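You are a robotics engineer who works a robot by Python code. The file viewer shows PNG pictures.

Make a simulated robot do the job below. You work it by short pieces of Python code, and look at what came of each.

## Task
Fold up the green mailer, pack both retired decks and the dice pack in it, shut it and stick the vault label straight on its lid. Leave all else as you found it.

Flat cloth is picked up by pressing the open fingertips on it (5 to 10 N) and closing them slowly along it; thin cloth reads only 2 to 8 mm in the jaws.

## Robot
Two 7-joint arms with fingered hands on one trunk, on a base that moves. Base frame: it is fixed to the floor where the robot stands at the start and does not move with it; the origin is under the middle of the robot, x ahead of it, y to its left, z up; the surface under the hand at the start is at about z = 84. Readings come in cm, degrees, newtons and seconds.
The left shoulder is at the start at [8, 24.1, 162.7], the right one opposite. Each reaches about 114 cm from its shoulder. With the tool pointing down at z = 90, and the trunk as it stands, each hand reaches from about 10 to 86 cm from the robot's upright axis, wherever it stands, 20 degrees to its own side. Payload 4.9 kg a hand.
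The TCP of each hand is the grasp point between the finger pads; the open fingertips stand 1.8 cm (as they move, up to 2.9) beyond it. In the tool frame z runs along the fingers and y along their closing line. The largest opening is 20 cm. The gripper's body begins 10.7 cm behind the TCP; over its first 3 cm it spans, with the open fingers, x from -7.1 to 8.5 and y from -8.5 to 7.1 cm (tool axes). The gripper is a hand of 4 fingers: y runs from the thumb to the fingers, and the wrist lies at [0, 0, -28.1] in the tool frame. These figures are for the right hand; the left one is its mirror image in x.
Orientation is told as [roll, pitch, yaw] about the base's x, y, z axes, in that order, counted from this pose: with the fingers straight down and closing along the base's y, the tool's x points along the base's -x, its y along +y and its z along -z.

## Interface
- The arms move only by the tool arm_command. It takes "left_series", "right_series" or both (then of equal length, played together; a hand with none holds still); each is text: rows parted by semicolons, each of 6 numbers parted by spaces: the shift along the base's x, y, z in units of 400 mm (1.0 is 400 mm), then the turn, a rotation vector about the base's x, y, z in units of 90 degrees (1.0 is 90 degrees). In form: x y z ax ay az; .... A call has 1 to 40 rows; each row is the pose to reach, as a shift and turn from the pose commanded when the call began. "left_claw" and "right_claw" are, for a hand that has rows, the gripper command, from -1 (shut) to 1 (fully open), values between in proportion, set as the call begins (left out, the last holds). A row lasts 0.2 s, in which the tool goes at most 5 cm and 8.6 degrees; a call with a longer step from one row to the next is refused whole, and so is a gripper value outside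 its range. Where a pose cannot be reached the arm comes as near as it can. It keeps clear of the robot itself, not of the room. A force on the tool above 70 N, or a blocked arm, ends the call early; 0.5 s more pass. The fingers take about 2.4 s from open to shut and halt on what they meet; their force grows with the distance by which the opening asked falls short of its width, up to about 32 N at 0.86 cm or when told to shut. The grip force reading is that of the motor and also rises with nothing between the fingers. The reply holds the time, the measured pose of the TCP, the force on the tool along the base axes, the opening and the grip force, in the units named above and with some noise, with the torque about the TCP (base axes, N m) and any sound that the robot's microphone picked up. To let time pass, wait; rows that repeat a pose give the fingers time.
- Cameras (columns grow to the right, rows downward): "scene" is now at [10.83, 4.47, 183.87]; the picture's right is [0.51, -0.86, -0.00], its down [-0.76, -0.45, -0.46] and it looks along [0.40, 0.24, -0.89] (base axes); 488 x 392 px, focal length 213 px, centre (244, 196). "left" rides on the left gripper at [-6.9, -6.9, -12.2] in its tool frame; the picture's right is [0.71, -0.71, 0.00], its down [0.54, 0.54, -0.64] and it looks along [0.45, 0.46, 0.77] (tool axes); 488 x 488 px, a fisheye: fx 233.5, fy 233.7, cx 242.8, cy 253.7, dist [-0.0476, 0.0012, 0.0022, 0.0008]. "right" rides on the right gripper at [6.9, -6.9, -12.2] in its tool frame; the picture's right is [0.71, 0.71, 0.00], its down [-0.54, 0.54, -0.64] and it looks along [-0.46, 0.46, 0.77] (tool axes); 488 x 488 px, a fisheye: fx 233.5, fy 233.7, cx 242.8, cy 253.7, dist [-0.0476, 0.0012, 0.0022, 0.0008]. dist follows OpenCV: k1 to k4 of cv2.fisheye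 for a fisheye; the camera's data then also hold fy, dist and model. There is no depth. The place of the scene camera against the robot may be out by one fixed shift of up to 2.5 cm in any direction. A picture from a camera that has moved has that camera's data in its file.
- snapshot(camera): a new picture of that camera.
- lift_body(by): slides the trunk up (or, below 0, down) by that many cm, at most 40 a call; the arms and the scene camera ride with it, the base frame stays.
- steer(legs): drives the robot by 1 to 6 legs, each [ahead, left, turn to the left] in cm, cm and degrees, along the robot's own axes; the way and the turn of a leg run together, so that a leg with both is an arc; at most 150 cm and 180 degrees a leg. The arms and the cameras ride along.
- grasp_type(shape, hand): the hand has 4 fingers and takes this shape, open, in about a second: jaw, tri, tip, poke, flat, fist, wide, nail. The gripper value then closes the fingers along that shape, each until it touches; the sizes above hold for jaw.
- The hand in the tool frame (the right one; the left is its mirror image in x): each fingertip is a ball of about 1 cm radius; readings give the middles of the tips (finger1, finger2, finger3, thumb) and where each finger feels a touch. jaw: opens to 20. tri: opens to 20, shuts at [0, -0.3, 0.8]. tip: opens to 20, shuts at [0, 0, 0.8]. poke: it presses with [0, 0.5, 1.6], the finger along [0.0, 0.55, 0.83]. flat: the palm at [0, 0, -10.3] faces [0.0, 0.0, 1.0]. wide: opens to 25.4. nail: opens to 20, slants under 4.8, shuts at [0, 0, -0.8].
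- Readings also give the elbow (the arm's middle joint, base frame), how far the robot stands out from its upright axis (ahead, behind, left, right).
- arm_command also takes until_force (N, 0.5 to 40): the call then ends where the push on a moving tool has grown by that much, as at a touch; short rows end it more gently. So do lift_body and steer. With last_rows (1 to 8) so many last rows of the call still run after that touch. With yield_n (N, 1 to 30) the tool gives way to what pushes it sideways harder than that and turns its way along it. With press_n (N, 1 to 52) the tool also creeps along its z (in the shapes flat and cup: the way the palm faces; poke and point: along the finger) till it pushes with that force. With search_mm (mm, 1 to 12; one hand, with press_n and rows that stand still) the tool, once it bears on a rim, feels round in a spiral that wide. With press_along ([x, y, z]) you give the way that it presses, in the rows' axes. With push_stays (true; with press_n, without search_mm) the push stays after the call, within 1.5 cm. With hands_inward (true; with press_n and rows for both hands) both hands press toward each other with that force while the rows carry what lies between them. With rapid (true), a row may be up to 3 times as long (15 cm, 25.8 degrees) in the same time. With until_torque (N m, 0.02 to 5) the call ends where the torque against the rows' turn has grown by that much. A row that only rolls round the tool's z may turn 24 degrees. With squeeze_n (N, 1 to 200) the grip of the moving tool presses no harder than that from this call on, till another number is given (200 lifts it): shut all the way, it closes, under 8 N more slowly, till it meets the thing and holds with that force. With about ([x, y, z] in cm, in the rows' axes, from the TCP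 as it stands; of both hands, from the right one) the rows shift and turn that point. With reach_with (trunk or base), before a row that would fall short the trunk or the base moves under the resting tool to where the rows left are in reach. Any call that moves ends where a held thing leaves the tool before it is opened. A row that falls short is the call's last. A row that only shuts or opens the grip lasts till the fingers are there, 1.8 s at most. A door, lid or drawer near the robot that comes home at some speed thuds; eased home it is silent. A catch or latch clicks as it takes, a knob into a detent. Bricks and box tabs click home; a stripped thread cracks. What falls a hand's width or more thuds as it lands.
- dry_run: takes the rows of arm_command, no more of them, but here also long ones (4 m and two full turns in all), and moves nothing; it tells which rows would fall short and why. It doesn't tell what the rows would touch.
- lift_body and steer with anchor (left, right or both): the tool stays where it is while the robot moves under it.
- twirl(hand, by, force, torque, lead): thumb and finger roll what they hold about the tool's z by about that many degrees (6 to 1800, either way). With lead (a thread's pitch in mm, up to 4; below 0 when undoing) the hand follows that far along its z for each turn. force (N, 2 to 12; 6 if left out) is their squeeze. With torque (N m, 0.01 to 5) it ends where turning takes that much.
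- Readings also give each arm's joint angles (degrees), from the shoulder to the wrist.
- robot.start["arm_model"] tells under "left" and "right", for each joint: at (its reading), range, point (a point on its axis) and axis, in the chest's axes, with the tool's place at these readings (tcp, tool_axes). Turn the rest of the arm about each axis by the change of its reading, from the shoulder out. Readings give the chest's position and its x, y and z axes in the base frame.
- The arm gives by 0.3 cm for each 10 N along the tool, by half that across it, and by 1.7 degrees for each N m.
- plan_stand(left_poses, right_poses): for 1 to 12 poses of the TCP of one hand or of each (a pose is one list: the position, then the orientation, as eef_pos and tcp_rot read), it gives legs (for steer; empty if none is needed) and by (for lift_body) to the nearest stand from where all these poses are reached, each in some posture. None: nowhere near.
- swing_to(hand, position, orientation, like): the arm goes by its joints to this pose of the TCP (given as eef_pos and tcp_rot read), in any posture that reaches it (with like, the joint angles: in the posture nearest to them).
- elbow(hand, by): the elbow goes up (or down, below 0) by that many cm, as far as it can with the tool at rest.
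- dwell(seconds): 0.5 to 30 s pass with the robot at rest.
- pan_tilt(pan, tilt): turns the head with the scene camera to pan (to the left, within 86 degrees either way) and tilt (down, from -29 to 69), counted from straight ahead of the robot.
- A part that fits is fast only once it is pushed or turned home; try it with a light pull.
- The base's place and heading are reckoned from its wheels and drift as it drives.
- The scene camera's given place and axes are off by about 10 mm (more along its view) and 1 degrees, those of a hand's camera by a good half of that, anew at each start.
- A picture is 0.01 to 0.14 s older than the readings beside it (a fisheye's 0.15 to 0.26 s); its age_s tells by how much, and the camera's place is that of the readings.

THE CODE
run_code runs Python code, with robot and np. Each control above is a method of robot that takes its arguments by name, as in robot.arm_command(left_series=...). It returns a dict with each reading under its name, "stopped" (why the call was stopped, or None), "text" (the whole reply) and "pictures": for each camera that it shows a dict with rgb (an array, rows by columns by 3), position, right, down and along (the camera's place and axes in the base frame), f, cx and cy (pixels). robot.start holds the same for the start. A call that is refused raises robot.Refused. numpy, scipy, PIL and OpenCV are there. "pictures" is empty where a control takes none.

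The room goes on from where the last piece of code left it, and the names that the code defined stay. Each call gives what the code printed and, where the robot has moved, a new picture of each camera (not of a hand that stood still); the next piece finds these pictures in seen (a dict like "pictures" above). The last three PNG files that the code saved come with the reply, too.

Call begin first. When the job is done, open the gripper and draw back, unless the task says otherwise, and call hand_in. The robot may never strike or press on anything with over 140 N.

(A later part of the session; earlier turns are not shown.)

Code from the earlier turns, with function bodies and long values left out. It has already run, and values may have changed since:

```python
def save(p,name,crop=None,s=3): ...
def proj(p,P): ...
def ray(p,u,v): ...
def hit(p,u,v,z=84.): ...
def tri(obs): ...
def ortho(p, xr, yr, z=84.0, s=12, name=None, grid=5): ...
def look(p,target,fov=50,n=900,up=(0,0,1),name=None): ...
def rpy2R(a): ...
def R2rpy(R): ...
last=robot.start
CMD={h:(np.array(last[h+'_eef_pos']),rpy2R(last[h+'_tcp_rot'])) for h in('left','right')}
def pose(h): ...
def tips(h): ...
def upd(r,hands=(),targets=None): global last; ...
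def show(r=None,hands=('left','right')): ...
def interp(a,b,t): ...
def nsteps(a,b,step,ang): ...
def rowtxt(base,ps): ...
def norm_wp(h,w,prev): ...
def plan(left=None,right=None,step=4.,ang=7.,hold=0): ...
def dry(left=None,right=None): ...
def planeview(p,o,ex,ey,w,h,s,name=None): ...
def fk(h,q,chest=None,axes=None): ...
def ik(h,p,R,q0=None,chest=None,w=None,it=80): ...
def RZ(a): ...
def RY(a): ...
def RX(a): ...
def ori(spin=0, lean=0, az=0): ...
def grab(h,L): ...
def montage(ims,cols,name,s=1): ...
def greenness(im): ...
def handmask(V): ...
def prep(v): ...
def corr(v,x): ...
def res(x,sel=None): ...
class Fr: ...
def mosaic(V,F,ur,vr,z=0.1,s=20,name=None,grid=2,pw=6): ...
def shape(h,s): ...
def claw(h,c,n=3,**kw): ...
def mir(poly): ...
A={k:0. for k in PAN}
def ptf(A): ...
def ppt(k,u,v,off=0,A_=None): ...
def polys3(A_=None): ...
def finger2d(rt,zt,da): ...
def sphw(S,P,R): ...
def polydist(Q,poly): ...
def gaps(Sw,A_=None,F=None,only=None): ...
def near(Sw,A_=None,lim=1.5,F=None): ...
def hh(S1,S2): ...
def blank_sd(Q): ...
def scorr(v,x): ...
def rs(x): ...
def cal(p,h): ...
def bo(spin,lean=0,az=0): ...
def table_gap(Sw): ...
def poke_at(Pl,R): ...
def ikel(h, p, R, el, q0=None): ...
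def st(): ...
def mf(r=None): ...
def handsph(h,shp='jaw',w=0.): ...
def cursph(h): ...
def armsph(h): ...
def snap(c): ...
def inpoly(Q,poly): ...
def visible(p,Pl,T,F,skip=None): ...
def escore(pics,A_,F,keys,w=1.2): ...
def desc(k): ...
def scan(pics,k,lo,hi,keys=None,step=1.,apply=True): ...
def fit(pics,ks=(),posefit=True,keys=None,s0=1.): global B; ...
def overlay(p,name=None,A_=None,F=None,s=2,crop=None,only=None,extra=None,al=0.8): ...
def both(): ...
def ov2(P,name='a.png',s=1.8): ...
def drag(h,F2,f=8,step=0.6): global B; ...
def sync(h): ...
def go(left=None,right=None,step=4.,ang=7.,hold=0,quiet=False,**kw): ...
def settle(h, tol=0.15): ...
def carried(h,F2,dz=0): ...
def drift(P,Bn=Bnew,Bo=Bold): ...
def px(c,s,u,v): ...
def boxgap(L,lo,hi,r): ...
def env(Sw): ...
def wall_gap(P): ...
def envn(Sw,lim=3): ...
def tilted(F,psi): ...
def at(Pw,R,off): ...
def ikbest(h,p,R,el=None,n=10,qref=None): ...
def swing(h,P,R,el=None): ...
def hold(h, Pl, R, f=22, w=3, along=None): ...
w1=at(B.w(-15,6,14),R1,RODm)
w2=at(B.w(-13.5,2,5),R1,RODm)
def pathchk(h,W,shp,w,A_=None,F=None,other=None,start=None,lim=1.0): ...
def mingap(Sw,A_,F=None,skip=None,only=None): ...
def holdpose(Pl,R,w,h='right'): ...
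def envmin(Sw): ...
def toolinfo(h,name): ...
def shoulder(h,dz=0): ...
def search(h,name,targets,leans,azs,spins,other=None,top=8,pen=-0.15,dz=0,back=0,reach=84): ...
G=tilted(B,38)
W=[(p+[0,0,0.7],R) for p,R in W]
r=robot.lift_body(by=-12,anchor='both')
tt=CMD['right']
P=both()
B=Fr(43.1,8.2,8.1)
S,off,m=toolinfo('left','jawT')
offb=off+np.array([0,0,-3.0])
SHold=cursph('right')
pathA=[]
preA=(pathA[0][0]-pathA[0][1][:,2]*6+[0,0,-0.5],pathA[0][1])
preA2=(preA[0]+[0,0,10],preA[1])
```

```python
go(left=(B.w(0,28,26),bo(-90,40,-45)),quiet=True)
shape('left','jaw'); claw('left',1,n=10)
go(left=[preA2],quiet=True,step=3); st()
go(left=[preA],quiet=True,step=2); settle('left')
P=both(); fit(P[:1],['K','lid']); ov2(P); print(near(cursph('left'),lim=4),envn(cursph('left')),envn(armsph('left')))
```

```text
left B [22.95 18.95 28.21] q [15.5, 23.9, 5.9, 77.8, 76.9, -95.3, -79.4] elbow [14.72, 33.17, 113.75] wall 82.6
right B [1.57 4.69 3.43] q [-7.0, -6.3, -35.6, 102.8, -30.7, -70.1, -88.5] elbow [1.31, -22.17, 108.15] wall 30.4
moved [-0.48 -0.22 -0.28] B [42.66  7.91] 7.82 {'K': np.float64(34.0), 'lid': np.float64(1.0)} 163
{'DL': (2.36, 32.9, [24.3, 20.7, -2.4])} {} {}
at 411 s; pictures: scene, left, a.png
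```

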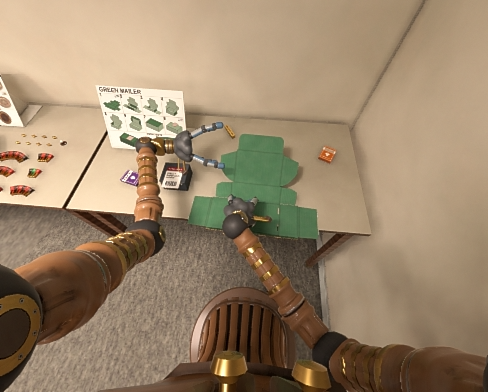

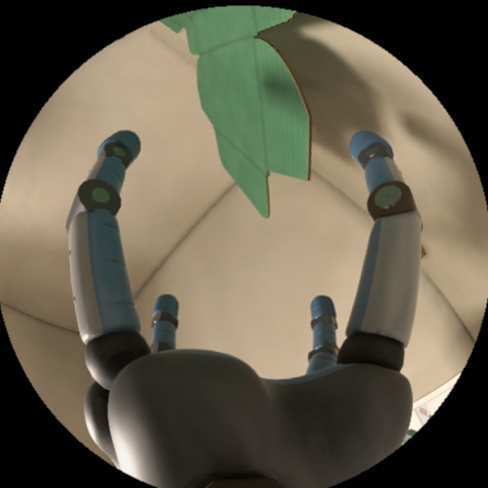

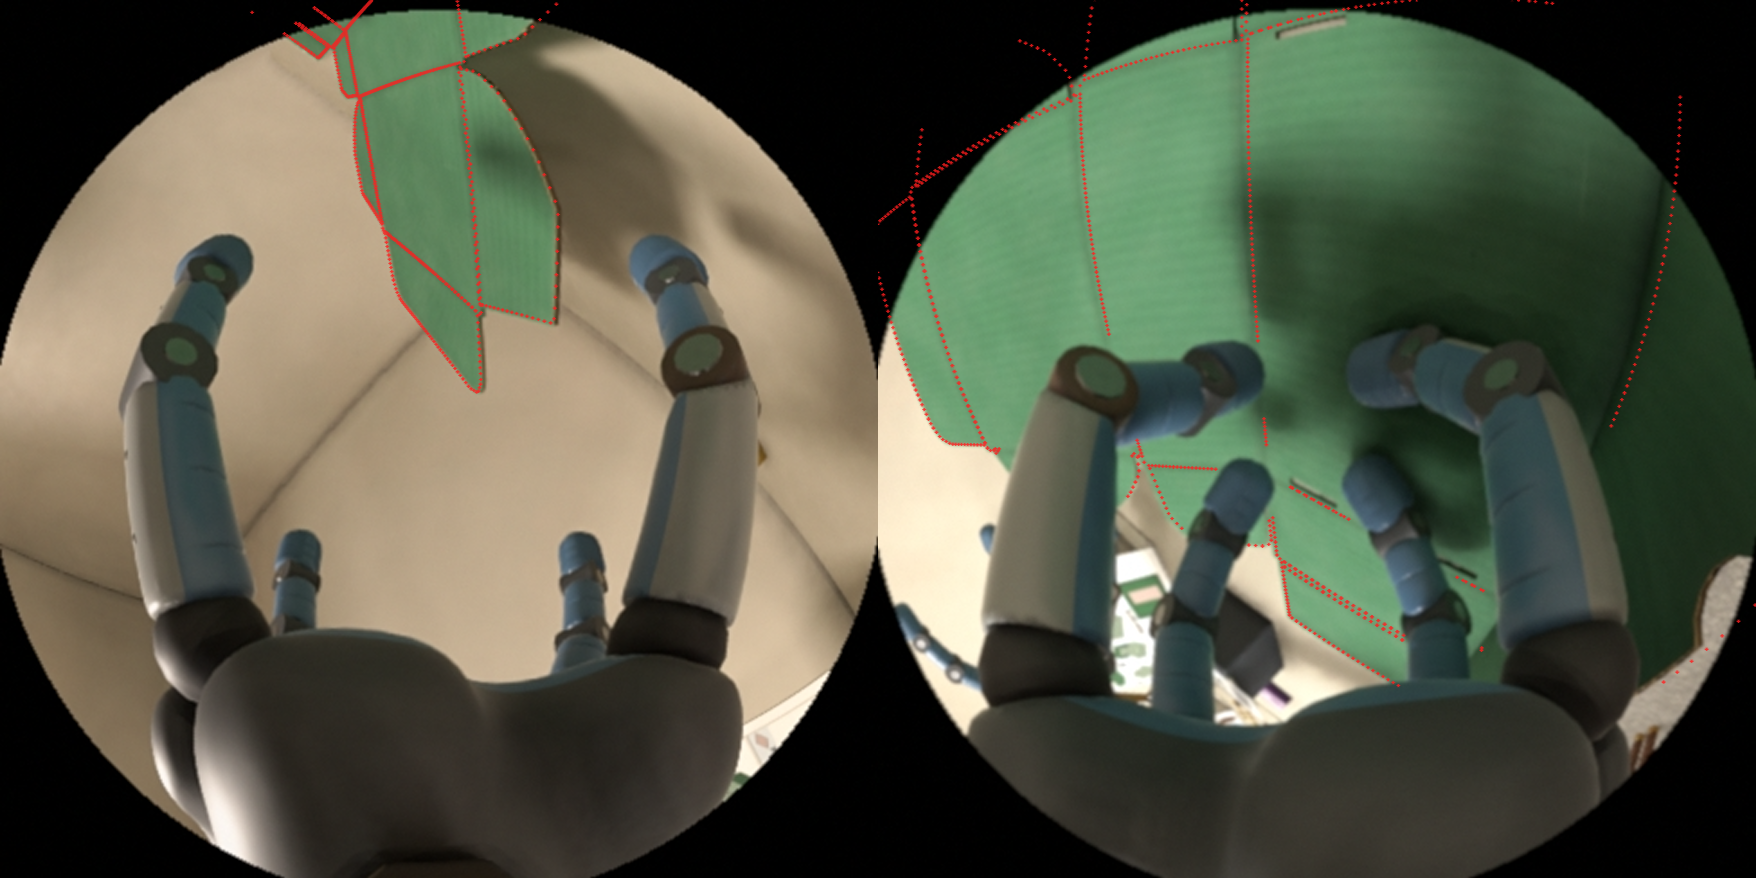

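```python
B=Fr(43.1,8.1,8.2); A.update(K=34,lid=0)
go(left=pathA[0],step=1,quiet=True)
for i in (1,2,3,4):
    go(left=pathA[i],step=1,hold=3,quiet=True); print(i,mf(),last.get('left_touch'),B.l(pose('right')[0]))
A.update(K=62,lid=15,DL=18)
P=both(); fit(P,['K','lid','DL'],posefit=False,s0=2); ov2(P)
```

```text
1 {'left': [0.2, -0.12, 0.19], 'right': [-0.09, -0.79, 22.87]} None [1.58 4.77 3.43]
2 {'left': [0.16, 0.0, -0.4], 'right': [0.3, -1.04, 23.14]} [None, None, None, [-0.8, -9.79, -2.52]] [1.58 4.78 3.43]
3 {'left': [0.26, 0.6, -1.1], 'right': [-0.5, -0.98, 23.56]} [None, None, None, [-0.87, -10.04, -2.53]] [1.56 4.76 3.45]
4 {'left': [0.39, 0.89, -0.9], 'right': [0.58, -0.49, 23.82]} [None, None, None, [-0.9, -10.13, -2.43]] [1.61 4.77 3.45]
moved [0. 0. 0.] B [43.1  8.1] 8.2 {'K': np.float64(62.3), 'lid': np.float64(14.7), 'DL': np.float64(19.4)} 202
at 420 s; pictures: scene, left, a.png
```

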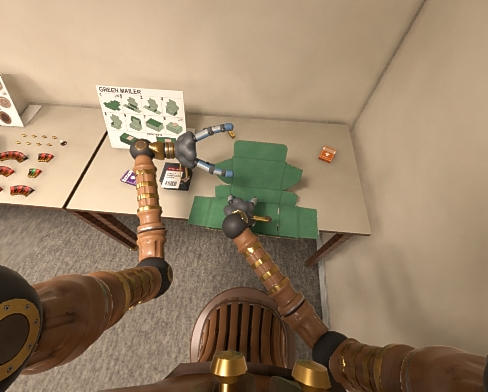

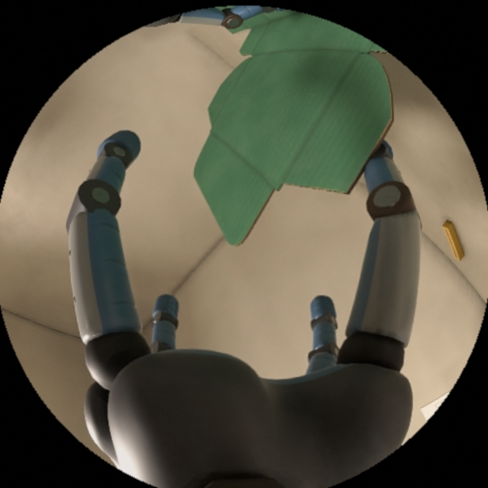

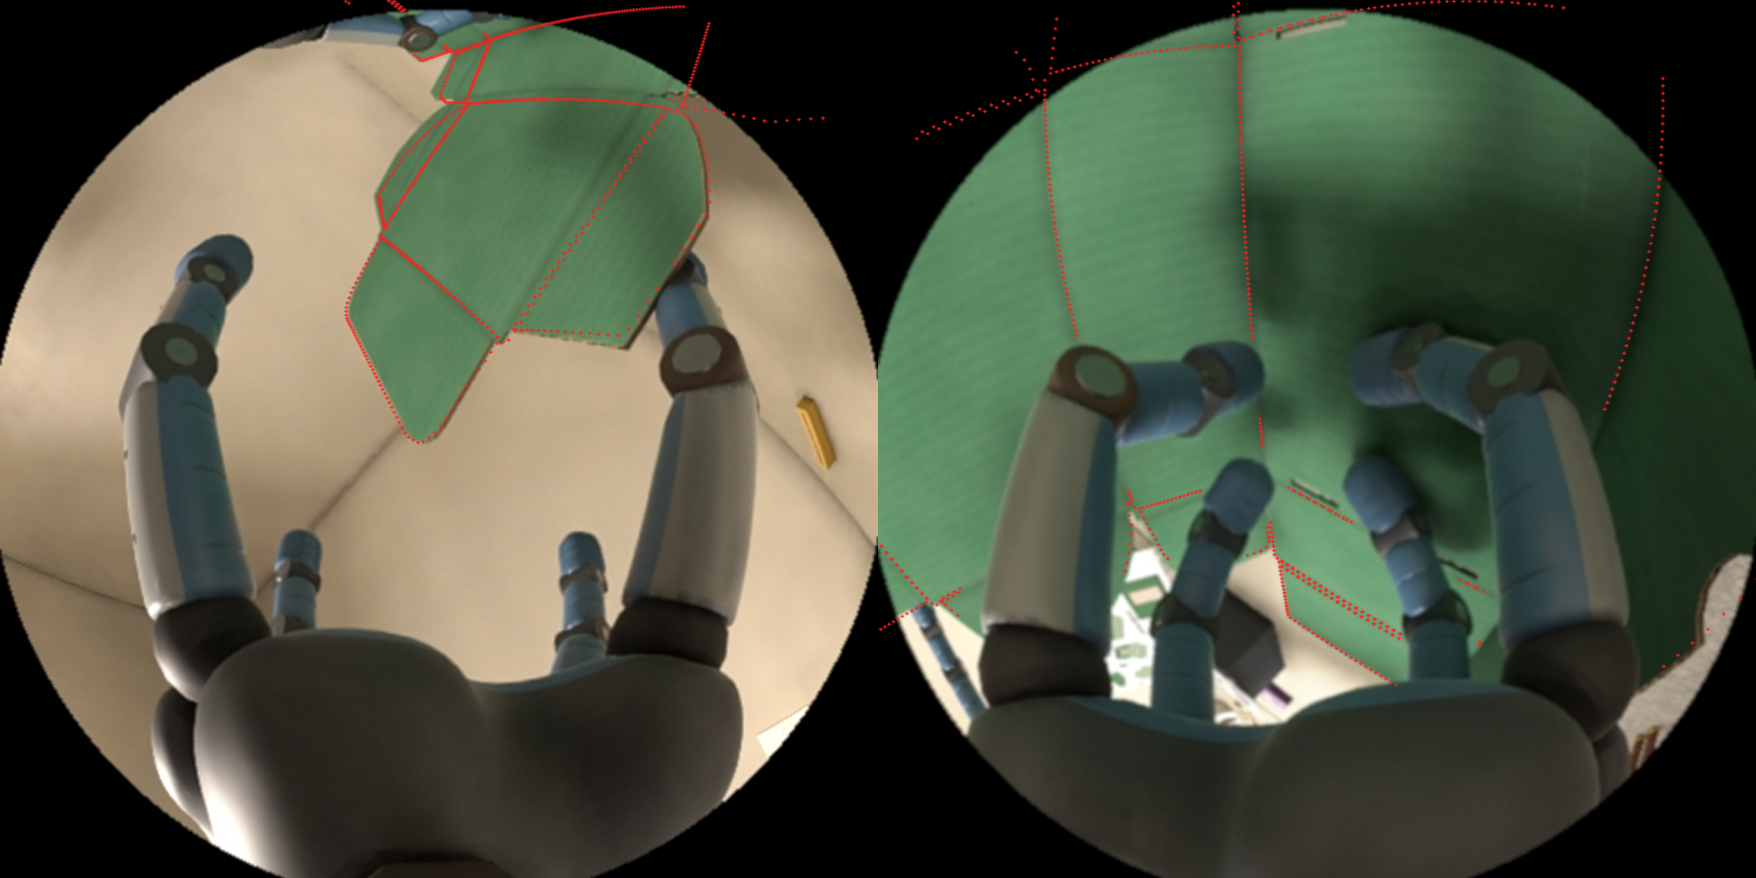

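```python
for i in (5,6,7):
    go(left=pathA[i],step=1,hold=3,quiet=True); print(i,mf(),last.get('left_touch'),B.l(pose('right')[0]))
P1=both()
def scan2(pics,k1,r1,k2,r2,keys):
    sc=sorted([(escore(pics,dict(A,**{k1:a,k2:b}),B,keys,2),a,b) for a in r1 for b in r2])[::-1]; print([(int(s),a,b) for s,a,b in sc[:3]]); A[k1],A[k2]=sc[0][1:]
scan2(P1,'K',range(85,110,2),'lid',range(-4,22,2),['K','KL','KR','lid','T','DR']); scan(P1,'DL',0,40); ov2(P1,'b.png')
for i in (6,5,4,3,2):
    go(left=pathA[i],step=1.5,hold=2,quiet=True); print(i,last.get('left_touch'))
P=both(); A['DL']=0; scan2(P,'K',range(50,85,2),'lid',range(-6,12,2),['K','KL','KR','lid','T','DR']); scan(P,'DL',-10,30); ov2(P)
```

```text
5 {'left': [0.82, 0.42, -0.32], 'right': [-0.68, -1.4, 23.43]} [None, None, None, [-0.91, -10.21, -2.42]] [1.45 4.81 3.55]
6 {'left': [0.54, 0.77, 0.56], 'right': [-0.16, -0.87, 23.95]} [None, None, None, [-0.98, -10.44, -2.4]] [1.62 4.87 3.54]
7 {'left': [0.64, 1.2, 0.08], 'right': [-0.45, -1.36, 24.48]} [None, None, None, [-1.03, -10.48, -2.33]] [1.62 4.85 3.55]
[(291, 99, 4), (280, 101, 2), (257, 97, 8)]
DL [(17.0, 63), (37.0, 18), (32.0, 12)]
6 [None, None, None, [-0.94, -10.37, -2.54]]
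5 [None, None, None, [-0.94, -10.19, -2.63]]
4 [None, None, None, [-0.92, -10.01, -2.84]]
3 None
2 None
[(208, 64, -6), (193, 58, 2), (191, 62, -4)]
DL [(1.0, 37), (-4.0, 33), (29.0, 12)]
at 432 s; pictures: scene, left, b.png, a.png
```

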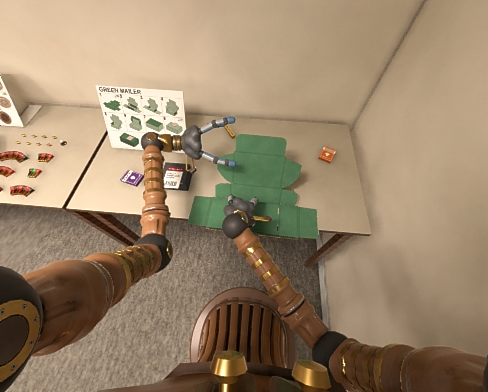

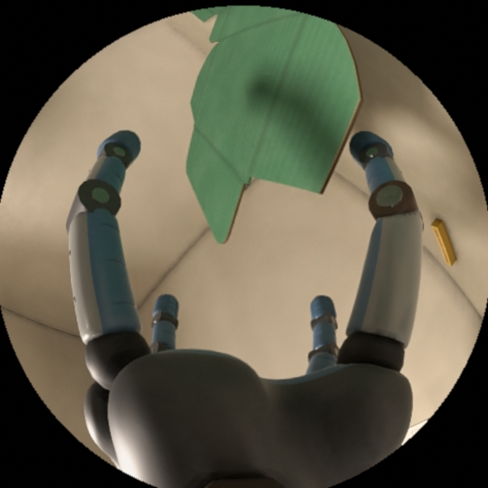

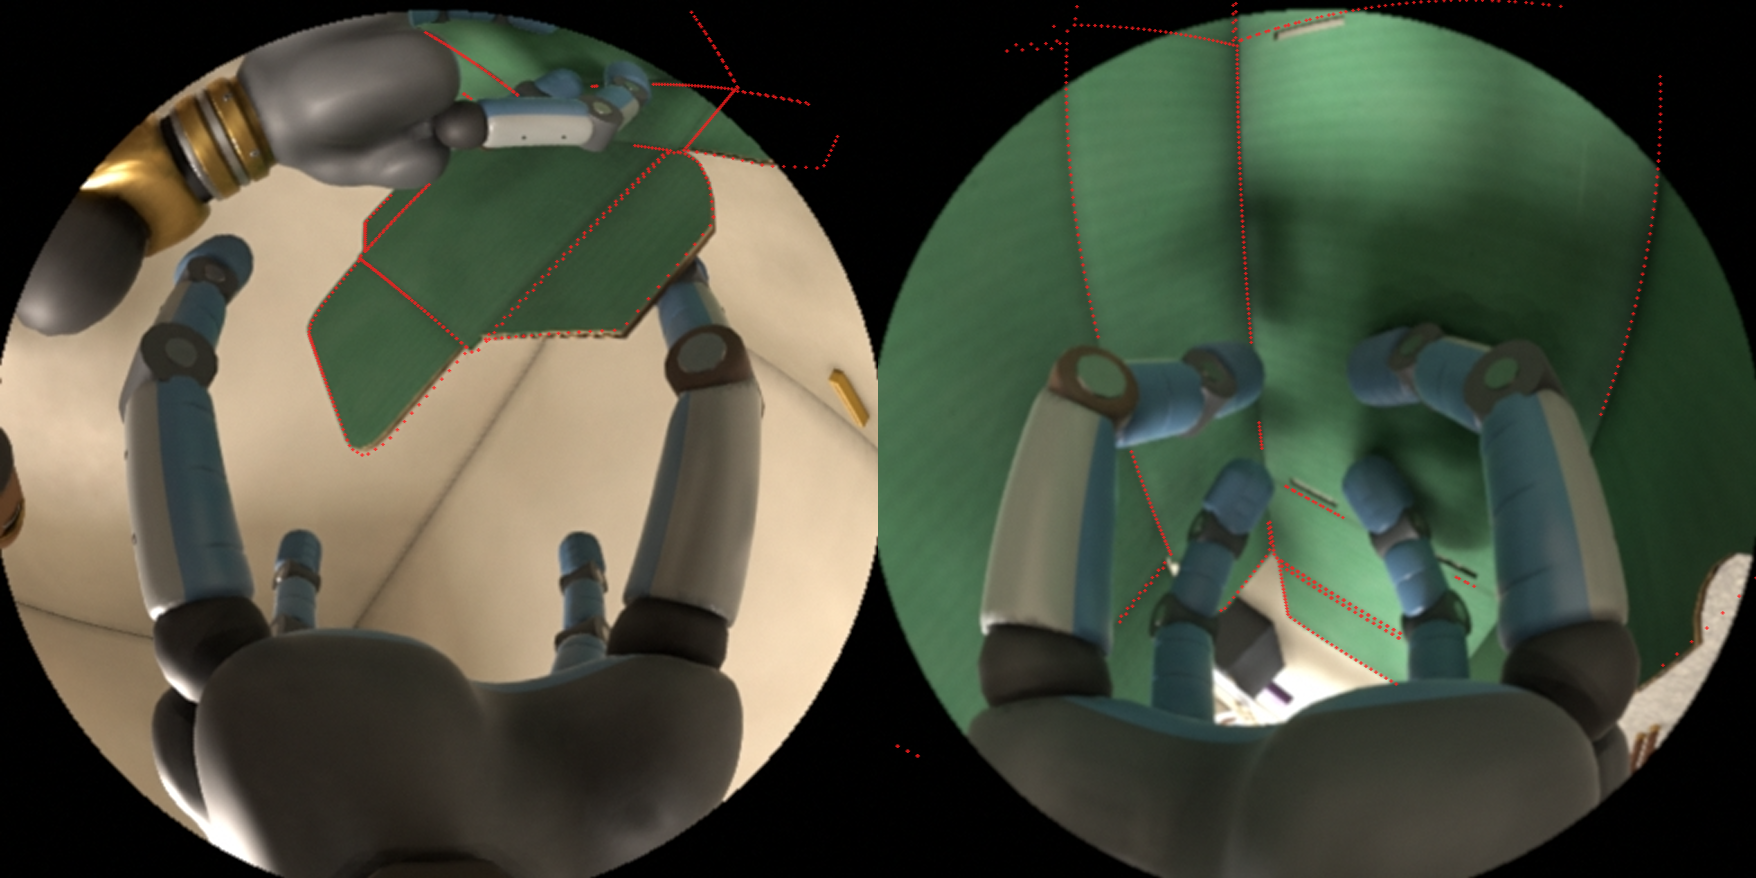

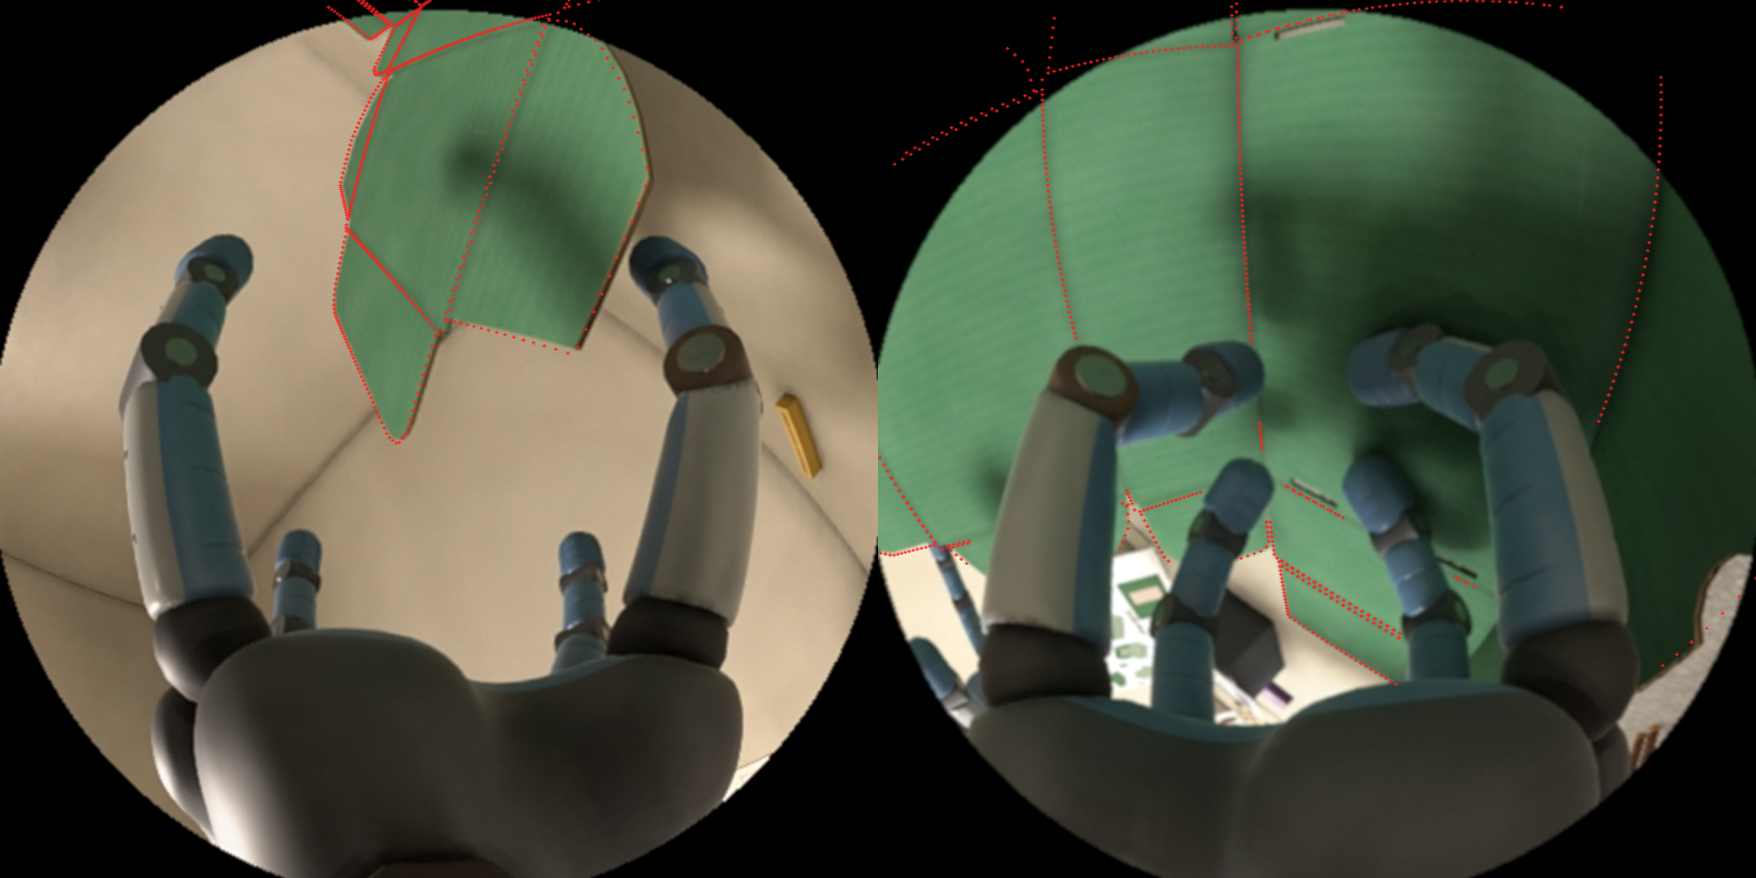

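```python
A.update(K=63,lid=-4,DL=0)
go(left=(CMD['left'][0]-CMD['left'][1][:,2]*7,None),step=2,quiet=True)
sync('right'); p,R=CMD['right']
go(right=[(p+[0,0,2],None),(p+[0,0,2]-R[:,2]*10,None)],step=1.5,quiet=True); settle('right')
go(right=(B.w(1,-26,12),bo(45)),right_claw=-0.6,quiet=True); settle('right')
P=both(); fit(P,['K','lid','F']); ov2(P); st()
hp=holdpose((1,-26),bo(45),4); SHold=sphw(handsph('right','jaw',4),*hp)
for k in(100,115,132): print(near(SHold,dict(A,K=k,lid=5),2).keys(),[v[0] for v in near(SHold,dict(A,K=k,lid=5),2).values()])
pathK=[]
for k,l,f in((56,-4,0),(63,-4,0),(75,0,8),(90,5,15),(100,5,17),(110,5,17),(120,5,17),(126,5,17),(132,5,17),(138,5,17)):
    a=dict(A,K=k,lid=l,DL=f); R=bo(np.interp(k,[60,130],[345,320])-75,75,-75); t=at(B.w(ppt('DL',25,17.8,-1.3,a)),R,offb); pathK.append(t)
    Sw=sphw(S,*t); a['K']=max(k,63)
    print(k,B.l(t[0]),near(Sw,a,3),envn(Sw,4),round(np.linalg.norm(t[0]-R[:,2]*28.1-shoulder('left'))))
```

```text
moved [-0.1  -0.21  0.16] B [43.03  7.88] 8.36 {'K': np.float64(63.0), 'lid': np.float64(-4.7), 'F': np.float64(64.9)} 352
left B [18.61 20.39 24.52] q [16.5, 18.1, 7.6, 81.4, 76.8, -97.7, -82.0] elbow [10.7, 32.01, 111.79] wall 82.1
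right B [  0.93 -25.82  12.02] q [-73.1, 15.8, 85.4, 115.0, -17.5, -115.4, -153.3] elbow [8.7, -12.12, 110.07] wall 39.0
dict_keys(['KR', 'SR', 'IR']) [1.06, 1.88, 0.0]
dict_keys(['KR', 'SR', 'IR']) [1.34, 1.88, 0.0]
dict_keys(['SR', 'IR']) [1.88, 0.0]
56 [29.87 17.8  15.44] {'DL': (2.21, 31.7, [25.0, 18.5, -3.2])} {'table': (3.8, 2.9)} 85
63 [28.14 17.73 16.9 ] {'DL': (0.17, 31.7, [25.2, 18.5, -1.1])} {} 83
75 [23.18 17.58 19.85] {'DL': (0.21, 31.9, [24.9, 17.5, -1.3])} {} 78
90 [16.7  17.22 21.34] {'lid': (2.94, 32.9, [24.2, 15.1, 0.0]), 'DL': (-0.07, 32.9, [24.2, 14.9, -1.1])} {} 72
100 [13.22 16.97 21.35] {'lid': (2.93, 32.9, [24.1, 15.1, 0.4]), 'DL': (-0.32, 32.9, [24.1, 15.0, -0.9])} {} 69
110 [10.1  16.73 20.87] {'lid': (2.95, 32.9, [24.0, 15.1, 0.6]), 'DL': (-0.48, 32.9, [24.0, 15.0, -0.7])} {} 67
120 [ 7.17 16.49 19.88] {'lid': (2.97, 32.9, [23.9, 15.1, 0.8]), 'DL': (-0.66, 32.9, [23.9, 15.1, -0.5])} {} 65
126 [ 5.54 16.34 19.07] {'lid': (2.99, 32.9, [23.9, 15.1, 0.9]), 'DL': (-0.76, 32.9, [23.9, 15.1, -0.4])} {} 65
132 [ 4.09 16.25 18.01] {'DL': (-0.87, 32.9, [23.9, 15.1, -0.3])} {} 64
138 [ 2.94 16.25 16.61] {'DL': (-0.98, 32.9, [23.9, 15.2, -0.2])} {} 65
at 445 s; pictures: scene, right, left, a.png
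```

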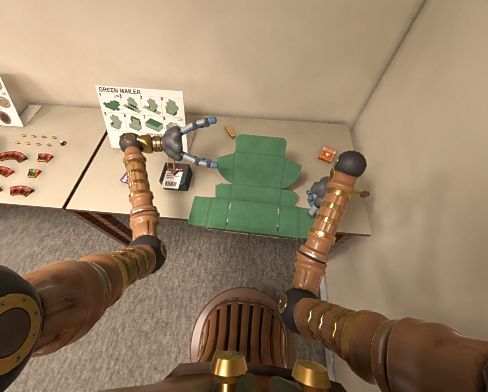

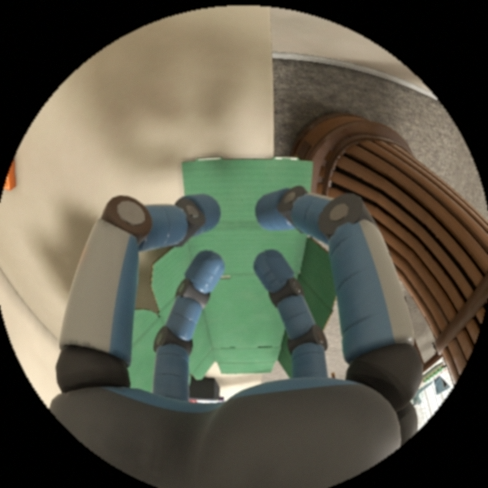

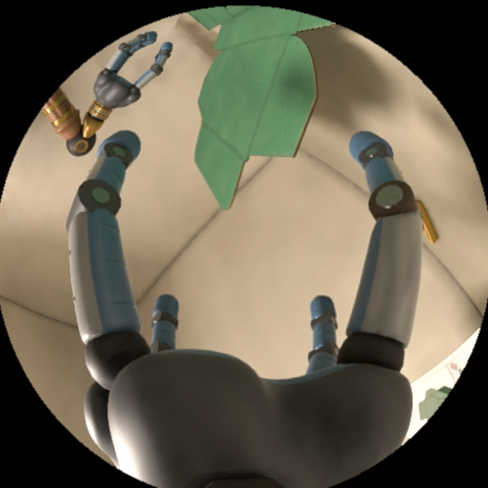

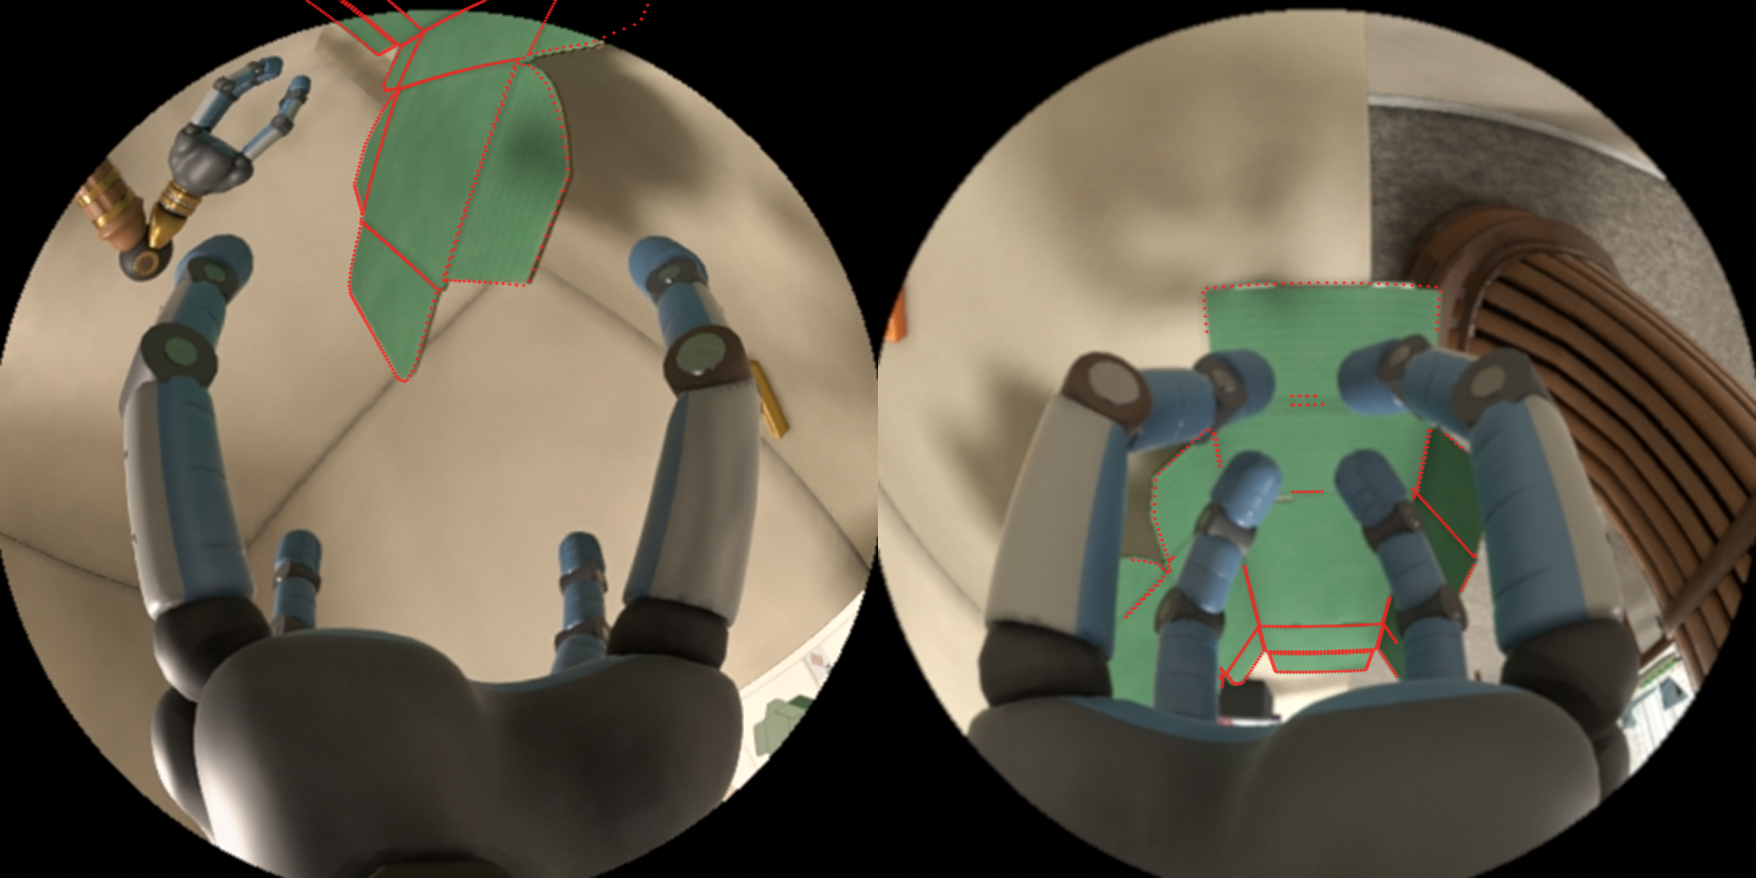

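```python
hold('right',(1,-26),bo(45),32,w=4)
k0=interp(pathK[0],pathK[1],0.35); preK=(k0[0]-k0[1][:,2]*5.5+[0,0,1],k0[1])
pathchk('left',[preK,k0],'jaw',20,lim=4)
dry(left=[preK,k0]+pathK[1:]);
```

```text
hold [3.43, -1.62, 22.48] [[-0.1, -27.5, 1.4], [0.1, -25.0, 1.3], [2.6, -24.9, 1.5], [2.9, -27.8, 1.3]]
{'DL': (0.72, 32.9, 1)}
every row is in reach
left fingertips at the last pose, as now bent (base frame): [[38.3, 18.8, 108.5], [52.3, 25.3, 107.1], [49.5, 28.3, 92.2], [35.4, 21.9, 93.6]]
at 451 s; pictures: scene, right
```

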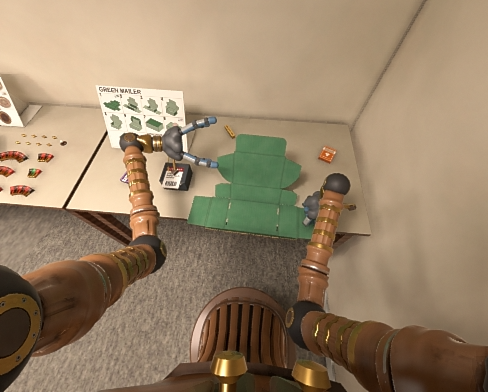

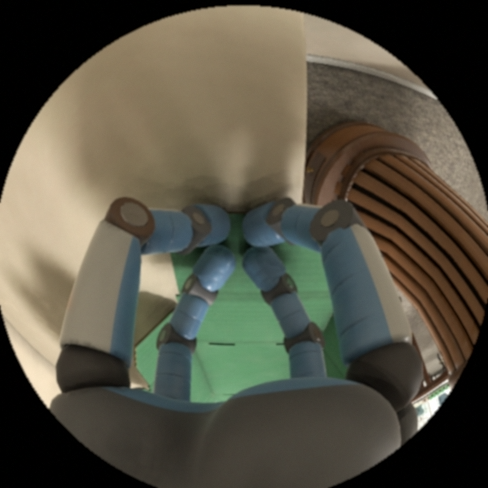

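```python
go(left=[preK],step=2,quiet=True); settle('left'); print(envn(cursph('left')),envn(armsph('left')))
go(left=k0,step=1,quiet=True)
for i in (1,2,3,4,5,6):
    go(left=pathK[i],step=1,hold=2,quiet=True); print(i,mf(),last.get('left_touch'))
P1=both(); A['DL']=17
scan2(P1,'K',range(108,134,2),'lid',range(-2,16,2),['K','KL','KR','lid','T','DR']); scan(P1,'DL',0,40); ov2(P1,'b.png')
go(left=[pathK[i] for i in(5,4,3,2)],step=1.5,hold=3,quiet=True); print(last.get('left_touch'))
P=both(); A['DL']=0; scan2(P,'K',range(72,100,1),'lid',range(-6,10,2),['K','KL','KR','lid','T','DR']); scan(P,'DL',-10,30); ov2(P)
```

```text
{} {}
1 {'left': [-0.12, 0.01, 0.15], 'right': [4.32, -2.33, 33.05]} None
2 {'left': [0.42, 0.43, 0.17], 'right': [4.23, -2.27, 32.89]} [None, None, None, [-0.53, -11.57, -2.24]]
3 {'left': [0.28, 0.26, 0.02], 'right': [4.39, -1.88, 33.33]} [None, None, None, [-0.63, -11.88, 0.64]]
4 {'left': [0.8, 0.39, 0.33], 'right': [3.93, -2.05, 32.95]} [None, None, None, [-0.69, -12.06, 0.63]]
5 {'left': [0.97, 0.38, 0.46], 'right': [4.5, -2.38, 32.64]} [None, None, None, [-0.45, -11.91, 0.69]]
6 {'left': [1.36, -0.45, 0.43], 'right': [4.47, -2.21, 32.76]} [None, None, None, [0.01, -11.89, 0.9]]
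[(434, 120, 12), (415, 120, 10), (408, 120, 0)]
DL [(11.0, 29), (35.0, 12), (40.0, 11)]
None
[(395, 87, -4), (381, 87, -2), (380, 88, -4)]
DL [(5.0, 31), (-4.0, 25), (20.0, 15)]
at 472 s; pictures: scene, left, b.png, a.png
```

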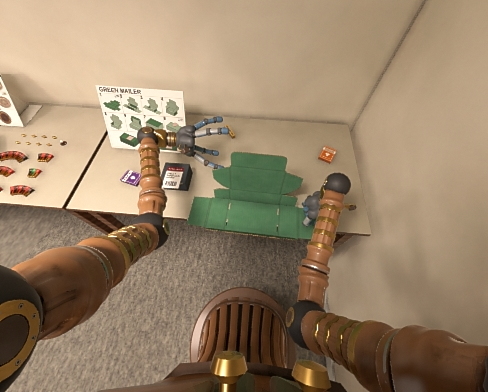

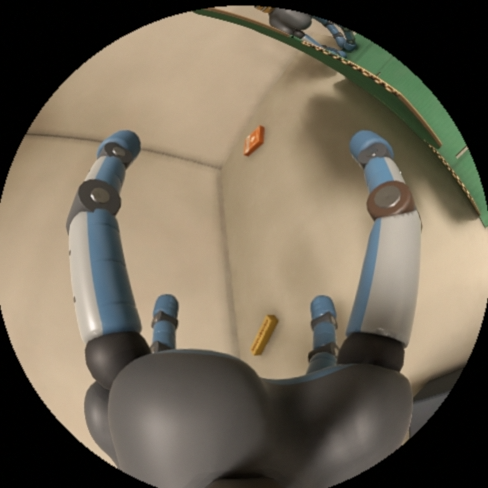

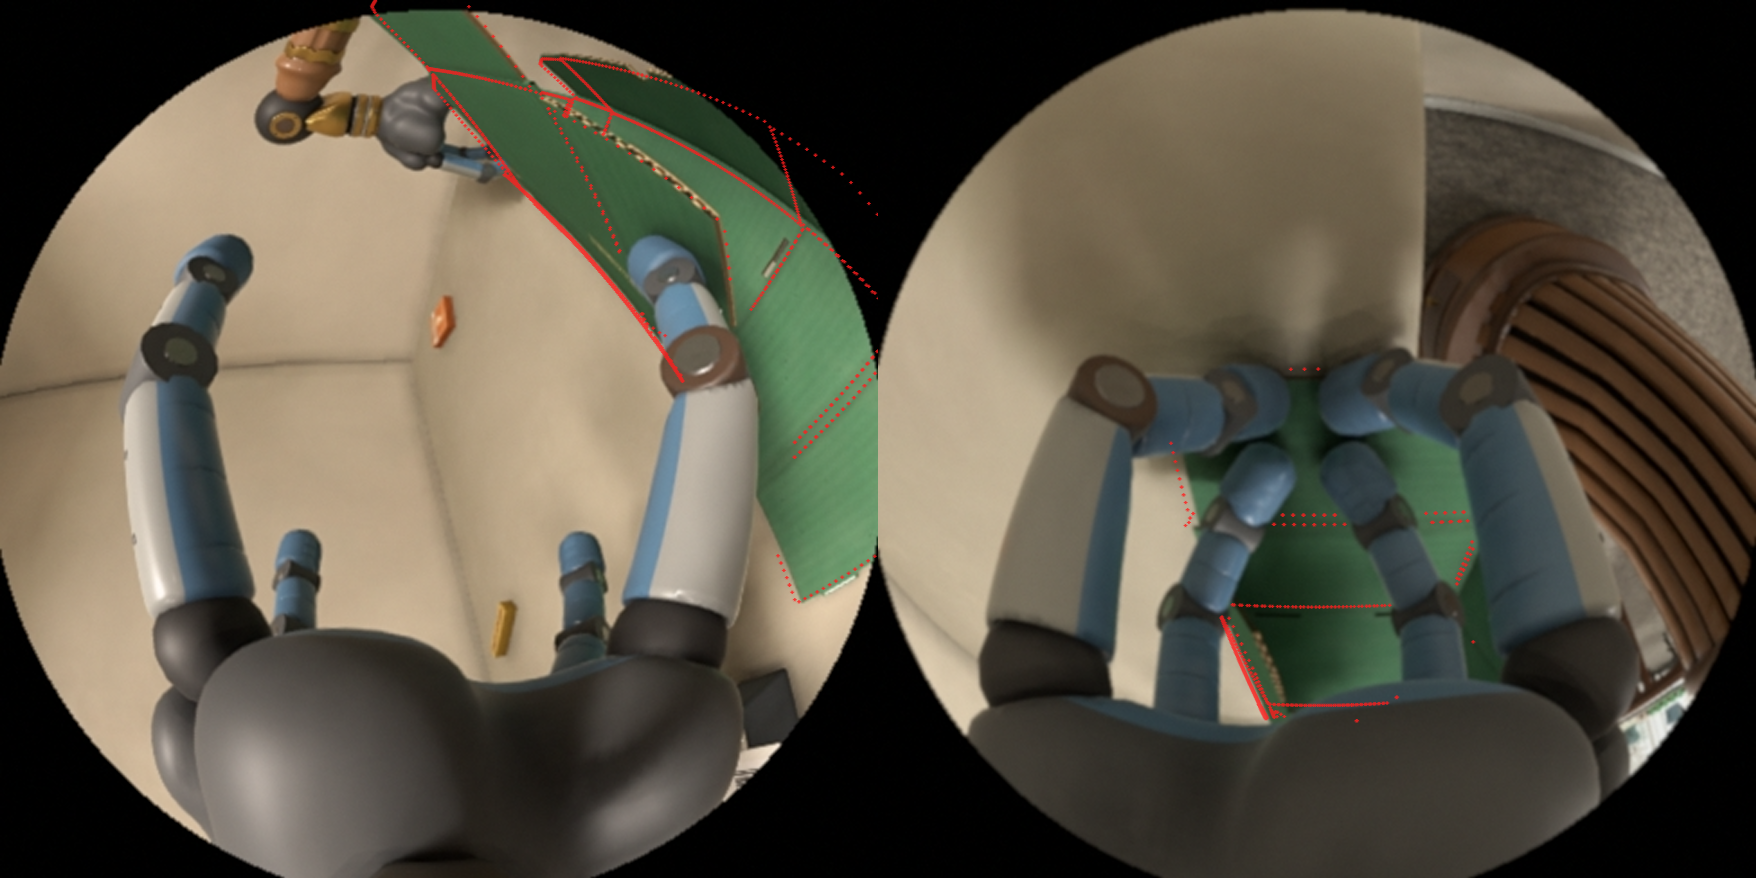

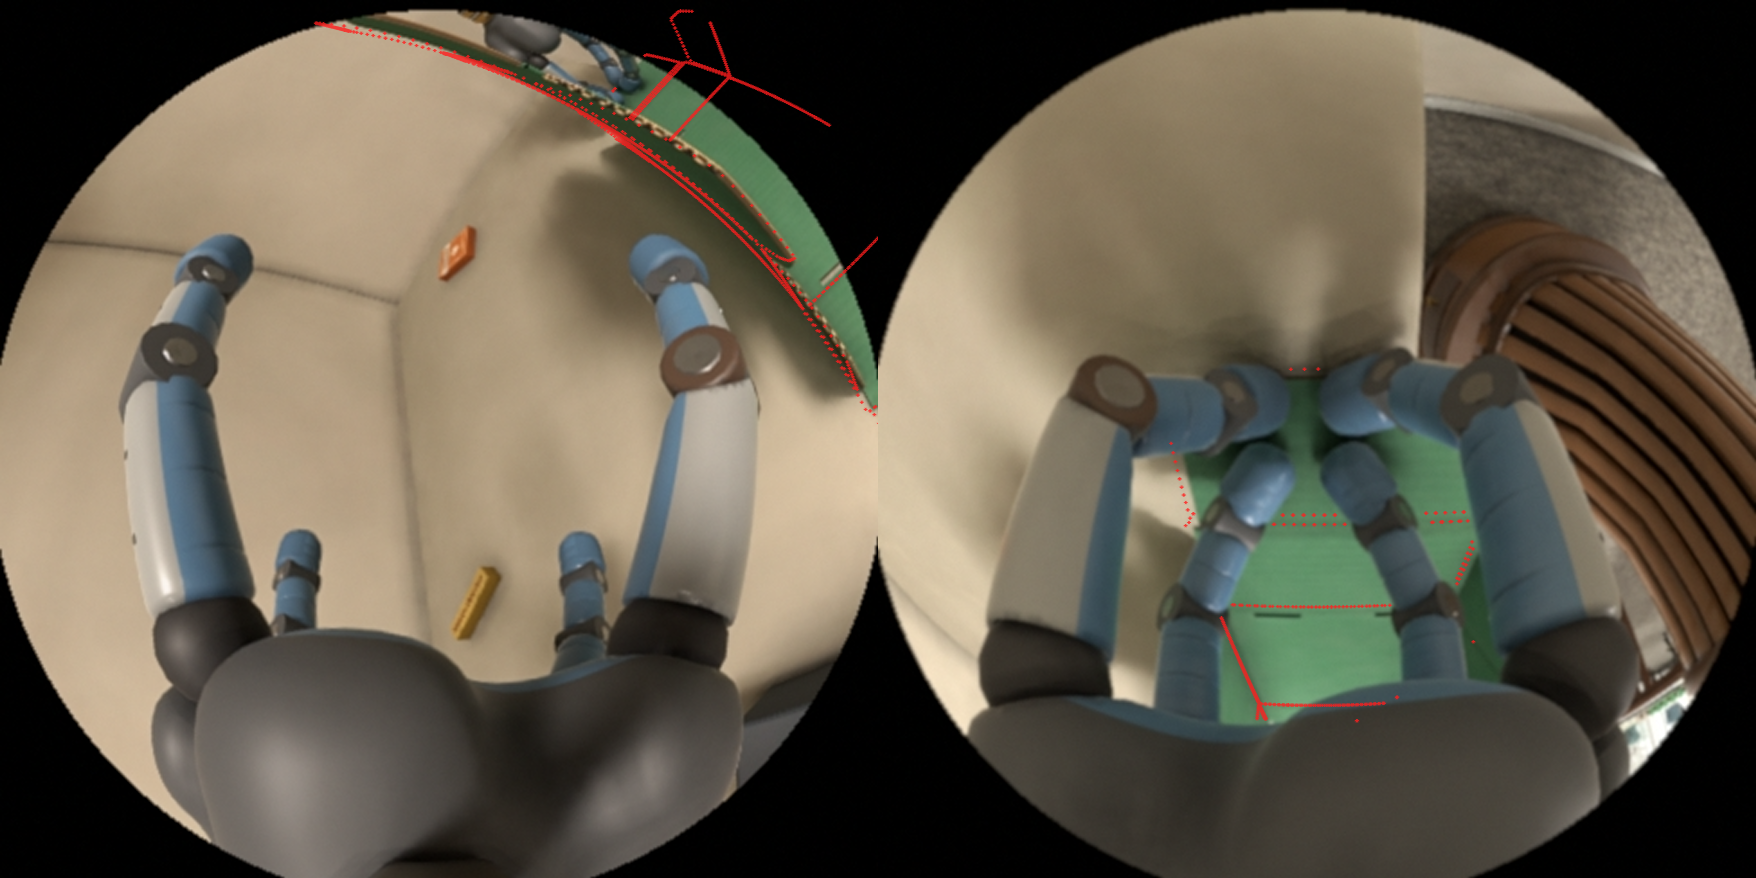

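```python
A.update(K=87,lid=-3,DL=2)
t1=(CMD['left'][0]-CMD['left'][1][:,2]*7+[0,0,3],None)
vL=(B.w(2,27,19),bo(-45,60,-90))
pathchk('left',[t1,vL],'jaw',20,lim=4)
go(left=[t1,vL],step=3,quiet=True); settle('left')
P=both(); fit(P[:1],['K','lid','F','DL','DR','KL','KR']); overlay(P[0],'a.png',s=2.5); st()
```

```text
{'DL': (2.04, 32.9, 0), 'disp': (3.5, 12.9, 1)}
moved [-0.15  0.21  0.  ] B [42.85  8.06] 8.36 {'K': np.float64(87.0), 'lid': np.float64(-3.0), 'F': np.float64(66.2), 'DL': np.float64(1.7), 'DR': np.float64(0.3), 'KL': np.float64(-0.5), 'KR': np.float64(1.9)} 437
left B [ 2.24 26.98 19.09] q [65.8, 17.3, -45.2, 91.8, 75.4, -114.3, 47.2] elbow [1.93, 38.42, 111.1] wall 90.0
right B [  1.35 -26.42   1.76] q [-85.9, 12.3, 98.5, 104.1, -12.7, -101.0, -148.9] elbow [6.49, -14.7, 109.35] wall 36.9
at 476 s; pictures: scene, left, a.png
```

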